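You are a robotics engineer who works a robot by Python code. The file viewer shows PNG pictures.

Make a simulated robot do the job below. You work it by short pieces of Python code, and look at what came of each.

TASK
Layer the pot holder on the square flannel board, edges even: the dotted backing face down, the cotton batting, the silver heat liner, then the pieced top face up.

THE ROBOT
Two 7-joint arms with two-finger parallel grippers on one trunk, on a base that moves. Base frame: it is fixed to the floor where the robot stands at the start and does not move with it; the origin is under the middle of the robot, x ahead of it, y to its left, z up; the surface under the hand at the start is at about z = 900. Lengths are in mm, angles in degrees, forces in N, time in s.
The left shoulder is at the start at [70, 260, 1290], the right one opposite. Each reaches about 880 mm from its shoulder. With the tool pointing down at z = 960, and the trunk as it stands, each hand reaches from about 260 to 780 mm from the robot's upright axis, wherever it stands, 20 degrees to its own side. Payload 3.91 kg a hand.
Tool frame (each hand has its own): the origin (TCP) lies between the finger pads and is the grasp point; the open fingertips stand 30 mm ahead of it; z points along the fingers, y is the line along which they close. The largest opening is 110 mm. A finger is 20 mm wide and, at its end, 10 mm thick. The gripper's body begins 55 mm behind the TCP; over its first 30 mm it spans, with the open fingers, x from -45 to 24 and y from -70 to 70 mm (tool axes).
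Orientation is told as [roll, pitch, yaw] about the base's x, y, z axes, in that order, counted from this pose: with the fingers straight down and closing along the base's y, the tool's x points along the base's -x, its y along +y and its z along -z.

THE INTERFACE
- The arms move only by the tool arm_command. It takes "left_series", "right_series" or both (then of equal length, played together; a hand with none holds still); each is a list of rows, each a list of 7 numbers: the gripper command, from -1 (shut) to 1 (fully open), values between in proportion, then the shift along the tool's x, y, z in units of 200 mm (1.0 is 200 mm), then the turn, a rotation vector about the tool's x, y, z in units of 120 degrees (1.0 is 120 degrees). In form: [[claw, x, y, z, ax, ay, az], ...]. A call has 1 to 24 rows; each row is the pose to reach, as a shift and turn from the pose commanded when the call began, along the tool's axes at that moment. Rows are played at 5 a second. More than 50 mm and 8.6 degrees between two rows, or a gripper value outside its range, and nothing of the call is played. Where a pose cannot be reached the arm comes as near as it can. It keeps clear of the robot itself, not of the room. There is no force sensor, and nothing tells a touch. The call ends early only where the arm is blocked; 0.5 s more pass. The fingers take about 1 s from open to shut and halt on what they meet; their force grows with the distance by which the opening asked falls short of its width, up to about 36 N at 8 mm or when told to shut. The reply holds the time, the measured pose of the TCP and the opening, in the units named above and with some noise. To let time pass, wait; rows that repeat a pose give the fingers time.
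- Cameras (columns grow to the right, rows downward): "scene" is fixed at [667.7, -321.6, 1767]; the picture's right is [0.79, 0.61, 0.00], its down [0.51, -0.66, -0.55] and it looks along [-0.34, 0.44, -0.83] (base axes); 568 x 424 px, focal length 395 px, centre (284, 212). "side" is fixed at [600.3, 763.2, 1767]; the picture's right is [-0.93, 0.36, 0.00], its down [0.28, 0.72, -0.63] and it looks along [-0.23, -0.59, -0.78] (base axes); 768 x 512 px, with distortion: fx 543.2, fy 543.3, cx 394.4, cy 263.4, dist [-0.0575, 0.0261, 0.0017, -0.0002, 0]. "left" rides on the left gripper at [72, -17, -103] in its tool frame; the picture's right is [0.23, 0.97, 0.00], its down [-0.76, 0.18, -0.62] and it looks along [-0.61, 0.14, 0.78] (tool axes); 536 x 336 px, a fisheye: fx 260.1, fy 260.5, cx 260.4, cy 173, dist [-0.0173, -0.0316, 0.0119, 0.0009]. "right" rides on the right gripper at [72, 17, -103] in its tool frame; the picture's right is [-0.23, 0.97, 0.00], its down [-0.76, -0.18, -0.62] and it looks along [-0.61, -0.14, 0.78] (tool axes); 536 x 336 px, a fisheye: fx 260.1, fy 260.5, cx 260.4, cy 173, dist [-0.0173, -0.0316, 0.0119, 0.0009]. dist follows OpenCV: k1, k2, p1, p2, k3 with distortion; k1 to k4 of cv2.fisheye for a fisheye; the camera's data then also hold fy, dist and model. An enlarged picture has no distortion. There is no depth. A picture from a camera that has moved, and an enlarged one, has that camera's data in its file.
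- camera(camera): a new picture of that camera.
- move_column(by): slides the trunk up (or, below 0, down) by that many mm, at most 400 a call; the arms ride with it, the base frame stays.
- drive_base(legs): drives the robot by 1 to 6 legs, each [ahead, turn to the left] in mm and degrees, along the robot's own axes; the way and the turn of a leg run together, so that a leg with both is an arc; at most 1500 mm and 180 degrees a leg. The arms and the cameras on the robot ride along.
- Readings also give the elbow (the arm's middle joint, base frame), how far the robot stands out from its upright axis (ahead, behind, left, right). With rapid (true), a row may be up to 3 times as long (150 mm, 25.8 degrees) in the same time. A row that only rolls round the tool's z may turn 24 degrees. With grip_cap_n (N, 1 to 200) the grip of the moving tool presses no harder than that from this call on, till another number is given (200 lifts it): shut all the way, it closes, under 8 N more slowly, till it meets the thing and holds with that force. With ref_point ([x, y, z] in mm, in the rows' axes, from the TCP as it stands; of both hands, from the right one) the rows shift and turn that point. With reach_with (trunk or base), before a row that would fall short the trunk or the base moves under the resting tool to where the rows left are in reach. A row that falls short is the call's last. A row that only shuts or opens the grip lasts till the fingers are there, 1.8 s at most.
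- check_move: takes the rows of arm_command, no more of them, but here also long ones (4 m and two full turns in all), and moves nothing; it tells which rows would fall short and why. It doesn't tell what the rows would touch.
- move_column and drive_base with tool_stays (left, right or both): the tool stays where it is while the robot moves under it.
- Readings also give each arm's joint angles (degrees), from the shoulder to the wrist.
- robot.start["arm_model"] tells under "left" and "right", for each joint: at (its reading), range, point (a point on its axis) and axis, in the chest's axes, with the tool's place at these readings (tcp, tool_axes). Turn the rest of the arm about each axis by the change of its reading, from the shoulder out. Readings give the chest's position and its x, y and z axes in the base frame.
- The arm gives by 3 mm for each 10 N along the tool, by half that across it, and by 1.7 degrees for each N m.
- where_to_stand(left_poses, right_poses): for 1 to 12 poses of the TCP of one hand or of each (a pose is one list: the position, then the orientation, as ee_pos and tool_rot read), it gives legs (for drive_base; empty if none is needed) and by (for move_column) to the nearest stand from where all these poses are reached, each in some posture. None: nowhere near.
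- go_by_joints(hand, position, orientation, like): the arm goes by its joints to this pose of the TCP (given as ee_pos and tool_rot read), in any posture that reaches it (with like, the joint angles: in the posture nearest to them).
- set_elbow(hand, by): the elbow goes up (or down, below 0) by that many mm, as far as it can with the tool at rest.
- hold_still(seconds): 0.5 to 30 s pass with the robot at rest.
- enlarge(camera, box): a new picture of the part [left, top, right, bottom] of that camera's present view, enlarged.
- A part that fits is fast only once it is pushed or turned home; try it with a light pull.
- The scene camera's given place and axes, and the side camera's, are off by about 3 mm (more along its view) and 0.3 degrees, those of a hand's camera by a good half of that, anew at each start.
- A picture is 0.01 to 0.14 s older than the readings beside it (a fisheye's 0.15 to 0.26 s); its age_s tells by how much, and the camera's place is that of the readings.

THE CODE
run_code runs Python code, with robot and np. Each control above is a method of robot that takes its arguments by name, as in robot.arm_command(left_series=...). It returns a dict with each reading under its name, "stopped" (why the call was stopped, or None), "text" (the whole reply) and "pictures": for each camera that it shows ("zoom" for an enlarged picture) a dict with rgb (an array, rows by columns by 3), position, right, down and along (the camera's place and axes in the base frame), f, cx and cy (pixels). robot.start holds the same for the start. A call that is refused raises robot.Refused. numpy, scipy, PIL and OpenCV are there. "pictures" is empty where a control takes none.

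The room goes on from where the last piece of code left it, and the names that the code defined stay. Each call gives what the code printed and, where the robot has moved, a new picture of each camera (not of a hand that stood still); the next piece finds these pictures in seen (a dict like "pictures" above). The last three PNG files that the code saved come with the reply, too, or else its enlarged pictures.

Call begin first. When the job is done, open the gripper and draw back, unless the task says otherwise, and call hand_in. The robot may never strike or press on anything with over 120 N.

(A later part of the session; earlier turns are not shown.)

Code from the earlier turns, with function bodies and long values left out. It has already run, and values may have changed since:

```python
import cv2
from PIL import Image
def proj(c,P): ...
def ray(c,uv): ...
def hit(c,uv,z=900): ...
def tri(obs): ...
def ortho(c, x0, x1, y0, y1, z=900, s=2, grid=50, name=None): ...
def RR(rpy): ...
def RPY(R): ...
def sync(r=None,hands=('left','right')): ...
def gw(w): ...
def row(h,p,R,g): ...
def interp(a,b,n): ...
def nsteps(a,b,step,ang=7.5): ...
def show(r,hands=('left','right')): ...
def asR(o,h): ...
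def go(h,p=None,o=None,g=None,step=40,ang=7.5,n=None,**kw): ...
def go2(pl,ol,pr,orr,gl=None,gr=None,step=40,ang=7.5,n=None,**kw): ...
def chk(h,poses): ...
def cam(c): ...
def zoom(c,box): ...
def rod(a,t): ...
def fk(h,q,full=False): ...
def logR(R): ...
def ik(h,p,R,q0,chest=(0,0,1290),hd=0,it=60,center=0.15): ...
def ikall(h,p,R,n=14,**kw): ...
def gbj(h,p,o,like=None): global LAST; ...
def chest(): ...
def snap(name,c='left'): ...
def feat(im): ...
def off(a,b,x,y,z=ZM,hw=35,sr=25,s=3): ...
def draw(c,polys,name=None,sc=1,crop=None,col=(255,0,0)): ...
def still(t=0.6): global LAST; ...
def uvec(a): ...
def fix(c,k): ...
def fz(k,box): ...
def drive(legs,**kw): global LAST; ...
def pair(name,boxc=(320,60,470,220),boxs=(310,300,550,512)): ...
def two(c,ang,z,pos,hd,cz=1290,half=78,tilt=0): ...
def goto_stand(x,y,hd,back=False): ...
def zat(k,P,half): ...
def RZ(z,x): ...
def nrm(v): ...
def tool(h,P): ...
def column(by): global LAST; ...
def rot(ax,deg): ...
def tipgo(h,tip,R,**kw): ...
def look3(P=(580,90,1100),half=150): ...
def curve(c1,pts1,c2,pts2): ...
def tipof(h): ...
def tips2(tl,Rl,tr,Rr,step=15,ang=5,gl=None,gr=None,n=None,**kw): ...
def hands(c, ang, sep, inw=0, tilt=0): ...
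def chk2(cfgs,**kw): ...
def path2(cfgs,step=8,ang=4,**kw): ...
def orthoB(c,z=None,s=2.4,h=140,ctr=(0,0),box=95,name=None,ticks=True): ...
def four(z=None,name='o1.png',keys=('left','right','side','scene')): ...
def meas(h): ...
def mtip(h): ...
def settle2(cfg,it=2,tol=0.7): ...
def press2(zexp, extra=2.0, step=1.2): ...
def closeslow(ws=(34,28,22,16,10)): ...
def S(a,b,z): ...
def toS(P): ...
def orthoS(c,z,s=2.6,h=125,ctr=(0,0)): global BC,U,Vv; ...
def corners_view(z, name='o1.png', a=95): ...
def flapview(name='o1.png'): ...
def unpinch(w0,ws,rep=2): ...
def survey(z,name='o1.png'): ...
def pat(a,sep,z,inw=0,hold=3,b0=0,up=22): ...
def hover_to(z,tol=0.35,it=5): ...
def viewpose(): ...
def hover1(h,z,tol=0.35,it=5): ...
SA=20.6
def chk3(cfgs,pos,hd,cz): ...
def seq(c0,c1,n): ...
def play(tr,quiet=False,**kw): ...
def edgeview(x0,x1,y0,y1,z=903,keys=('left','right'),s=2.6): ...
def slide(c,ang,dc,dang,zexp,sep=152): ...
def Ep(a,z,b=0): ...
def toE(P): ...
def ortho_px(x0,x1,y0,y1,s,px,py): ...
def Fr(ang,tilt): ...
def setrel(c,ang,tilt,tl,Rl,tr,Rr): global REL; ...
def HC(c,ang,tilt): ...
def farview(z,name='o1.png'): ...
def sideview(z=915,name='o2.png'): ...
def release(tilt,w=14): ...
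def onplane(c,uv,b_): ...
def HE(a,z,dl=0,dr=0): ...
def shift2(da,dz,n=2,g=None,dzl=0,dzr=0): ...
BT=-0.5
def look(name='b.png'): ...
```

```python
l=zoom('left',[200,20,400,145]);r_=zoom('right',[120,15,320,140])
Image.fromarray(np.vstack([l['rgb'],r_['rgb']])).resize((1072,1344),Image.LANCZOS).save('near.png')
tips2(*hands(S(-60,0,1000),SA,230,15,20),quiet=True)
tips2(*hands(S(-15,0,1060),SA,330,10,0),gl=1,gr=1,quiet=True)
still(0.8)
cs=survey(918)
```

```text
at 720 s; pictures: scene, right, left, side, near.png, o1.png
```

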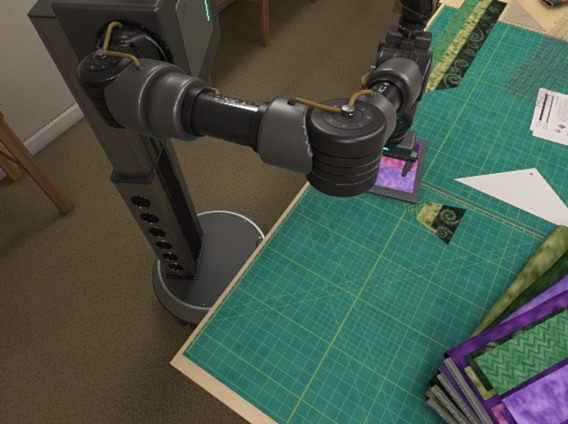

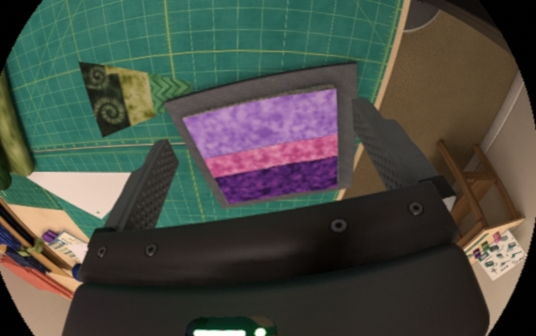

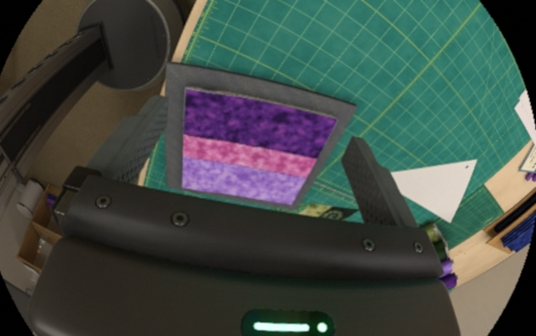

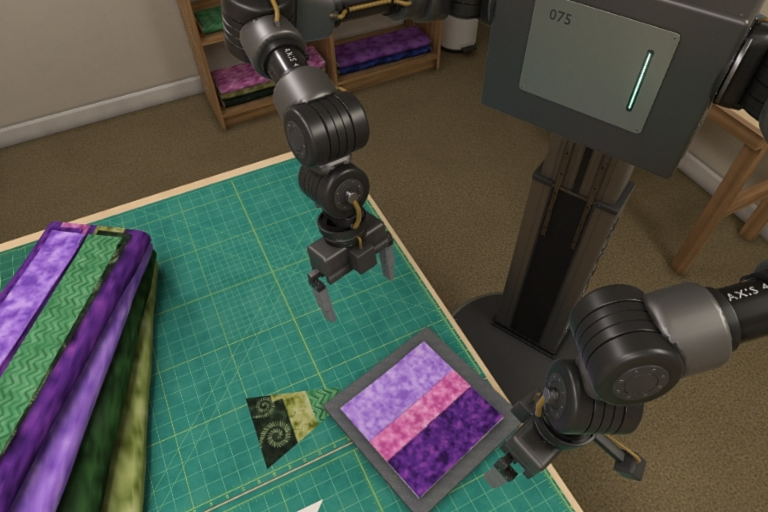

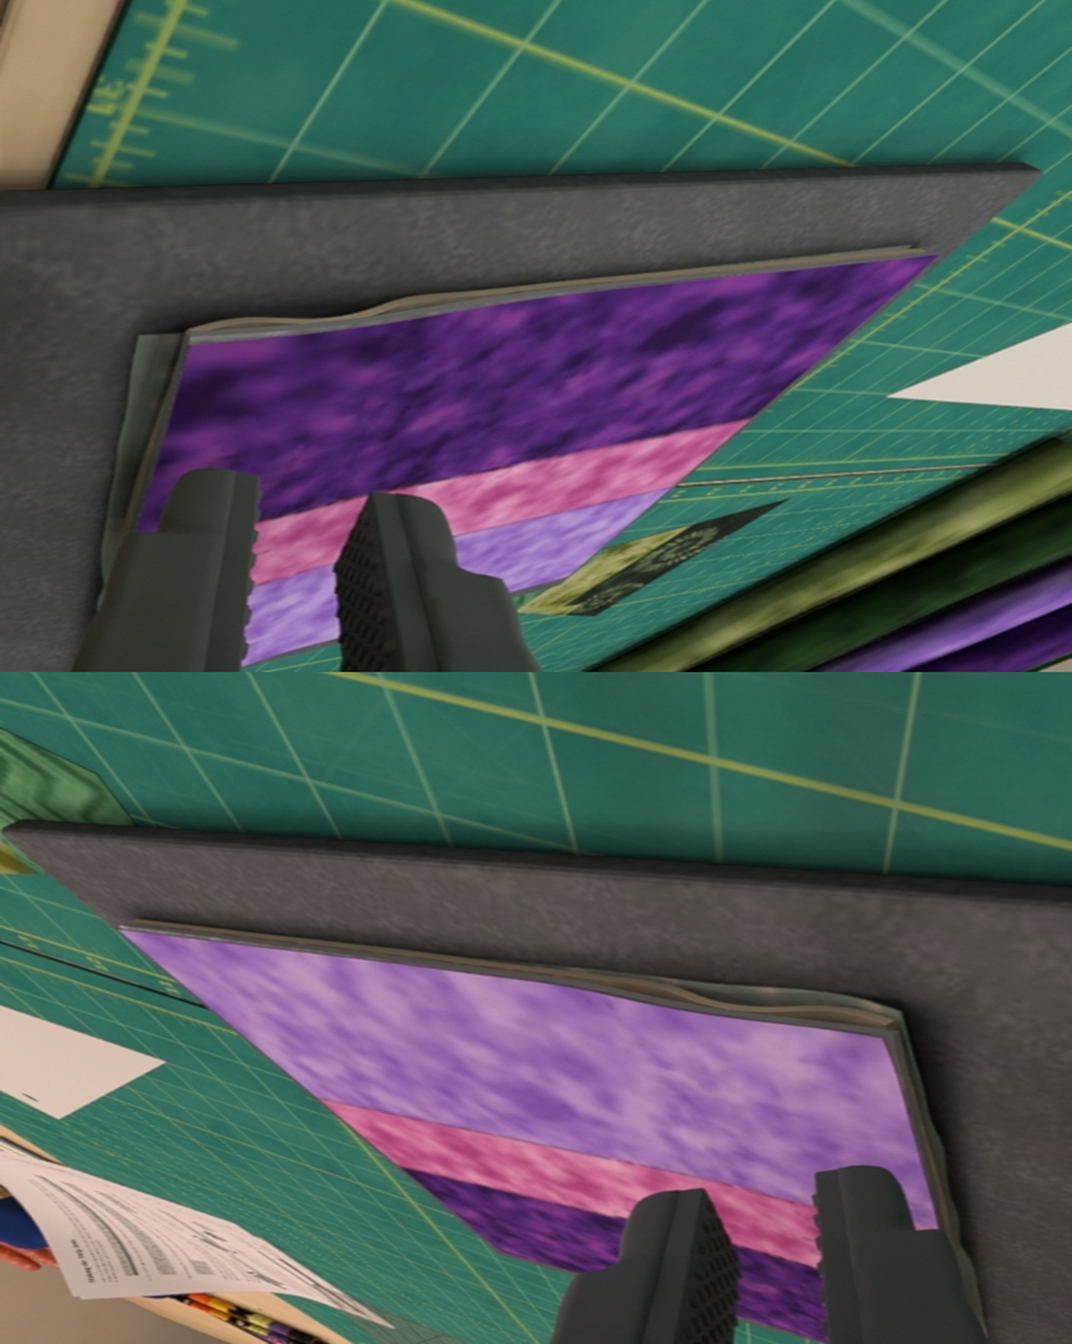

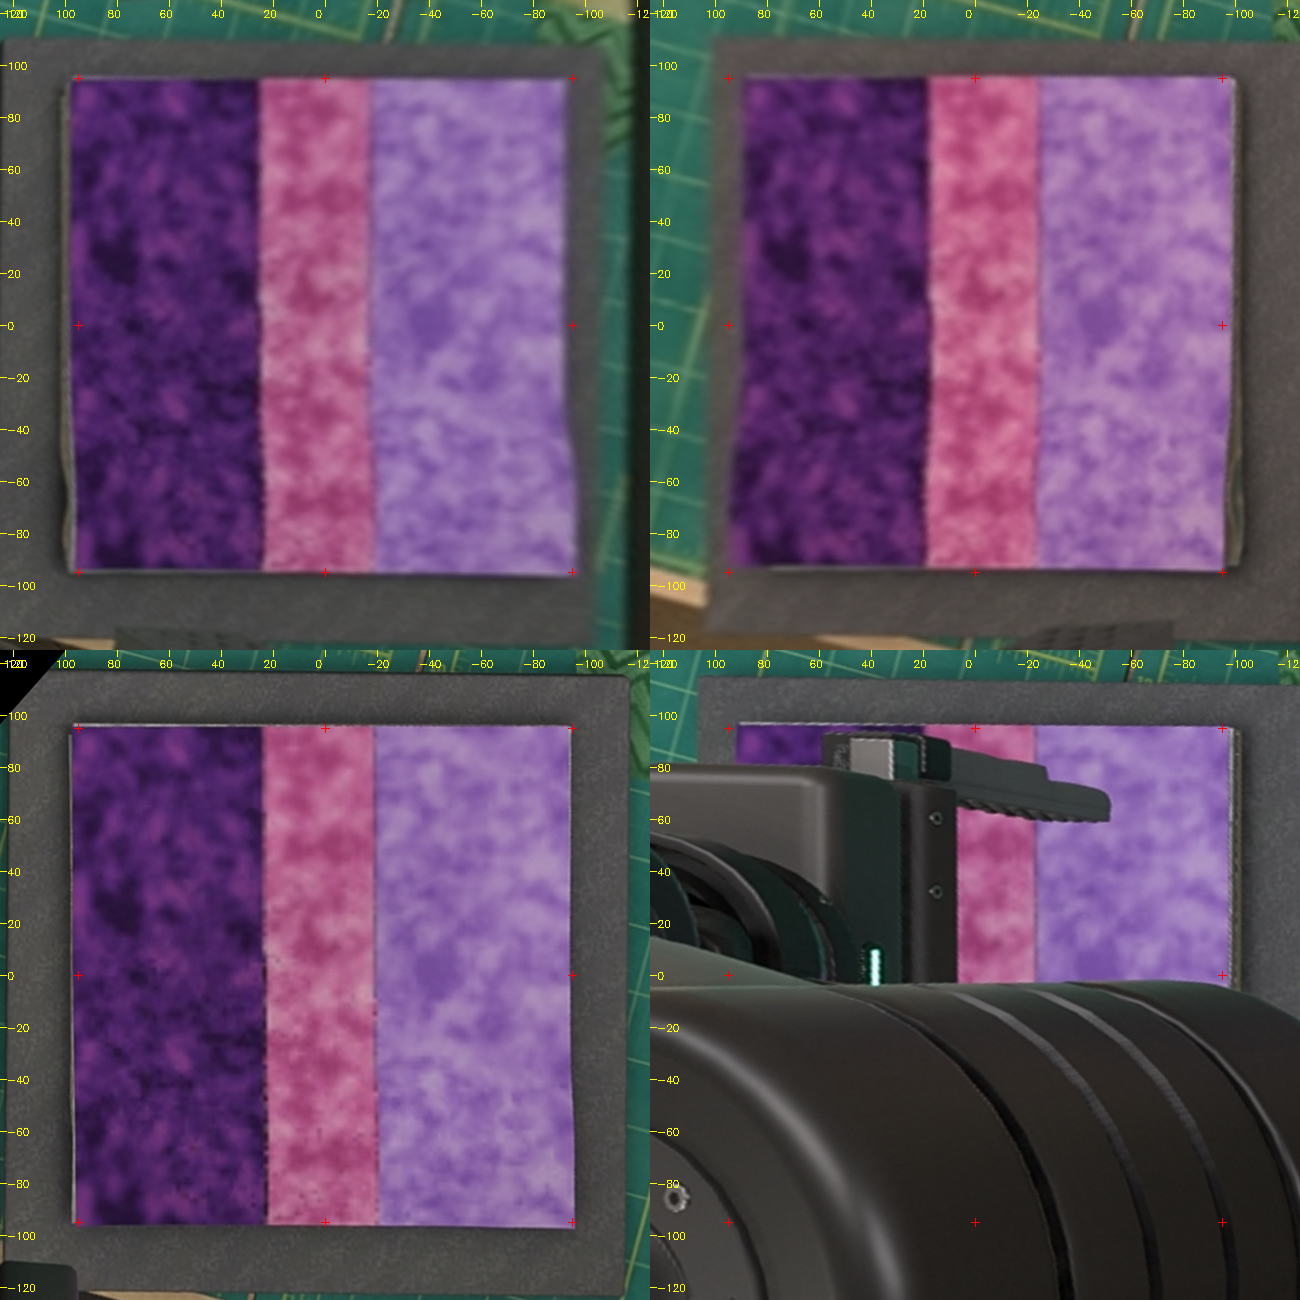

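```python
tips2(*hands(S(-30,0,1120),SA,330,10,10),gl=1,gr=1,quiet=True)
still(0.5)
goto_stand(-260,50,5,back=True)
still(2.0)
a=fz('scene',(320,110,480,255)); b=fz('side',(235,315,540,512))
Image.fromarray(a['rgb']).save('a.png');Image.fromarray(b['rgb']).save('b.png')
s0=robot.start['pictures'];
A=np.hstack([s0['scene']['rgb'],robot.camera(camera='scene')['pictures']['scene']['rgb']])
B=np.hstack([s0['side']['rgb'],robot.camera(camera='side')['pictures']['side']['rgb']])
A=cv2.resize(A,(B.shape[1],int(A.shape[0]*B.shape[1]/A.shape[1])))
Image.fromarray(np.vstack([A,B])).save('cmp.png')
```

```text
[[0.0, -19.1], [-207.4, 0.0], [0.0, -8.9]]
[-258.8, 53.5, 4.7] [-257.1, 51.2, 1356.6] [661.0, 284.0, 502.0, 470.0]
left [315.2, 289.3, 1148.4] [10.1, -9.9, -99.5] w 109.8 cmd [ 315.2  289.3 1148.4] J [103.7, 30.5, -103.8, 93.0, -68.4, 10.1, 51.2]
right [269.3, -47.2, 1149.5] [-10.1, -10.0, 83.9] w 109.9 cmd [ 269.3  -47.2 1149.5] J [105.9, 26.6, -103.0, 113.3, -70.5, -0.7, 98.4]
at 729 s; pictures: scene, right, left, side, a.png, b.png, cmp.png
```

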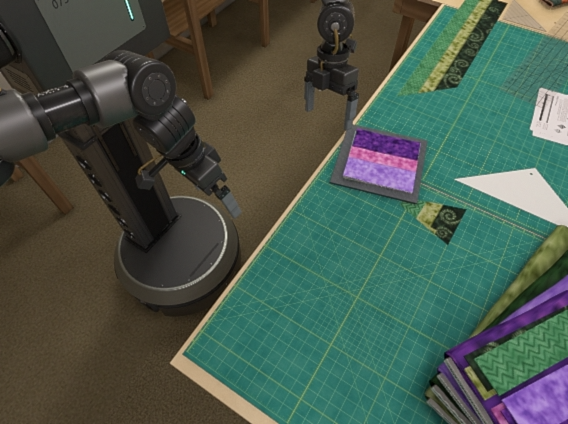

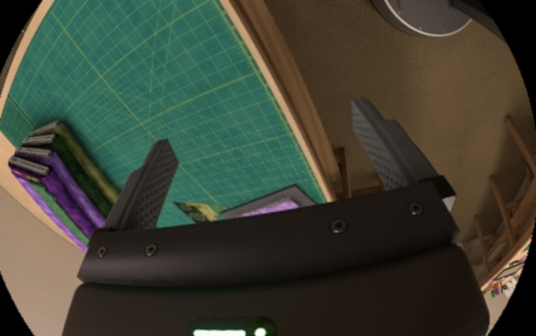

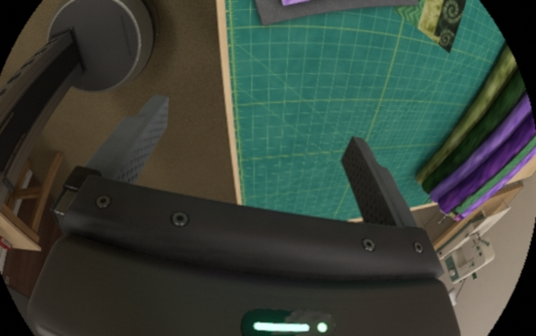

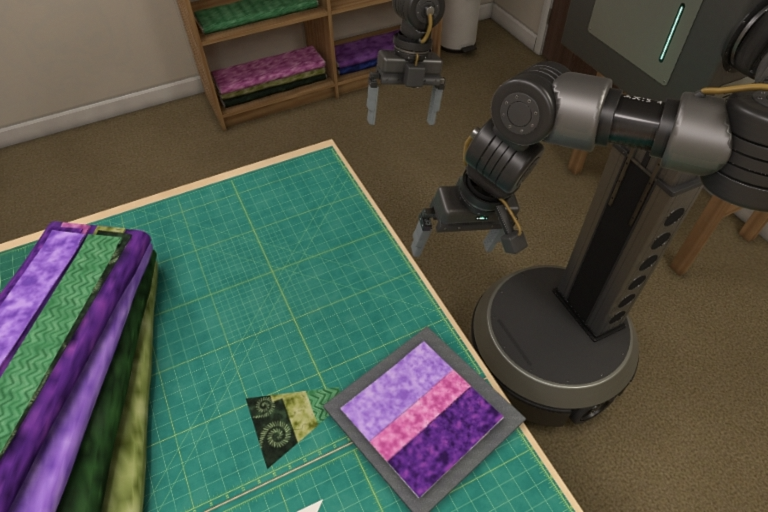

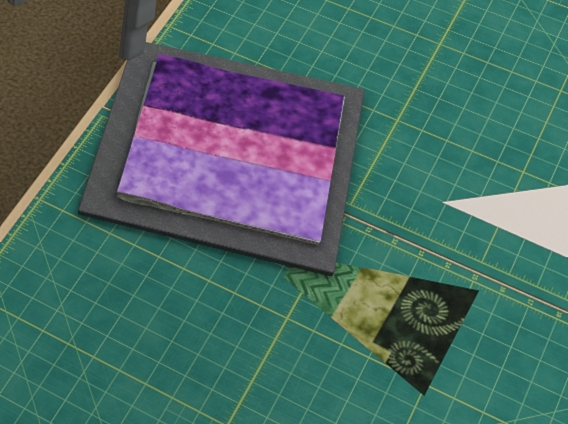

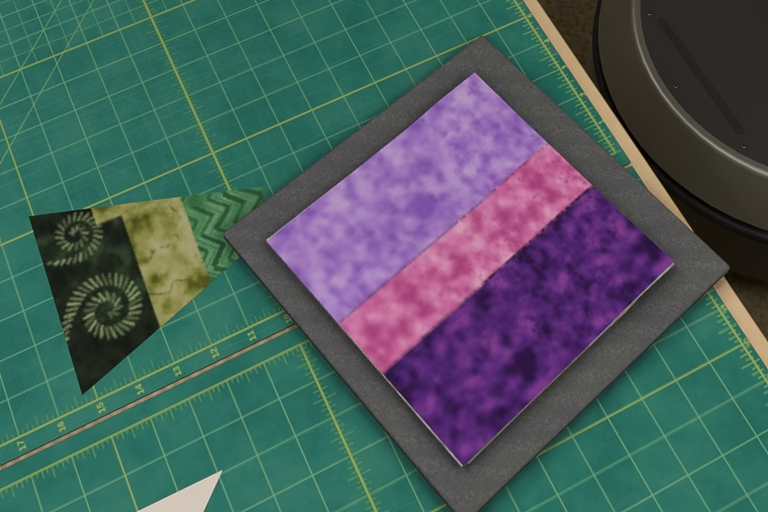

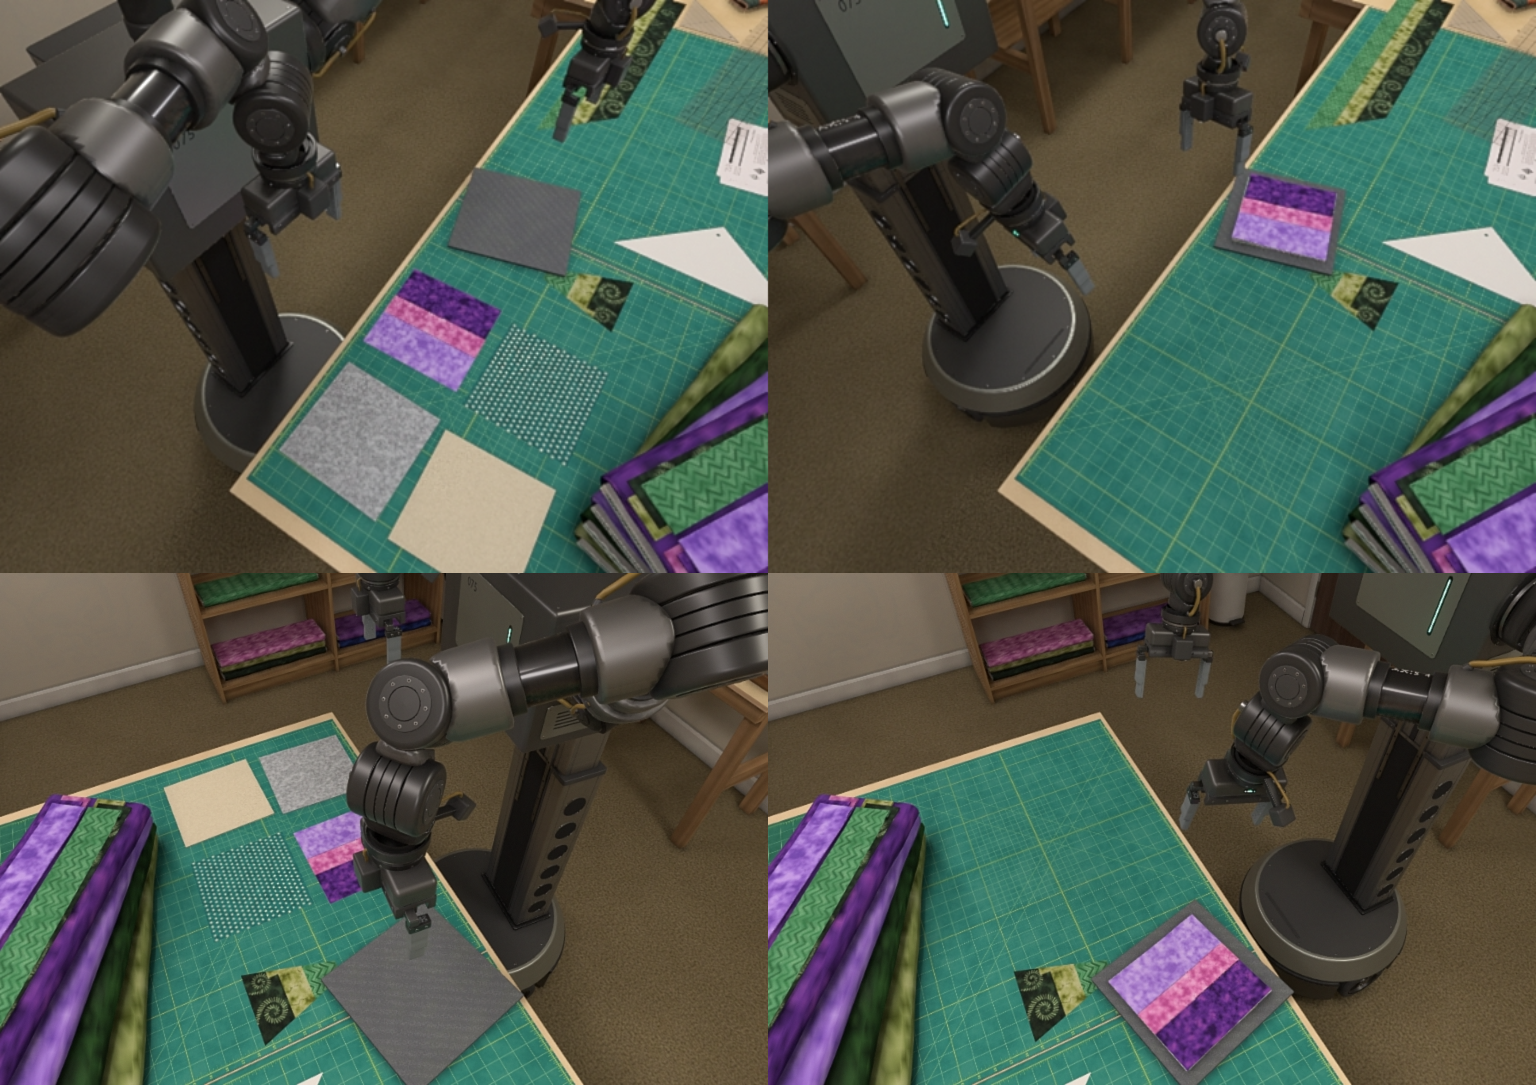

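Request:
hand_in()

```text
Handed in.
```

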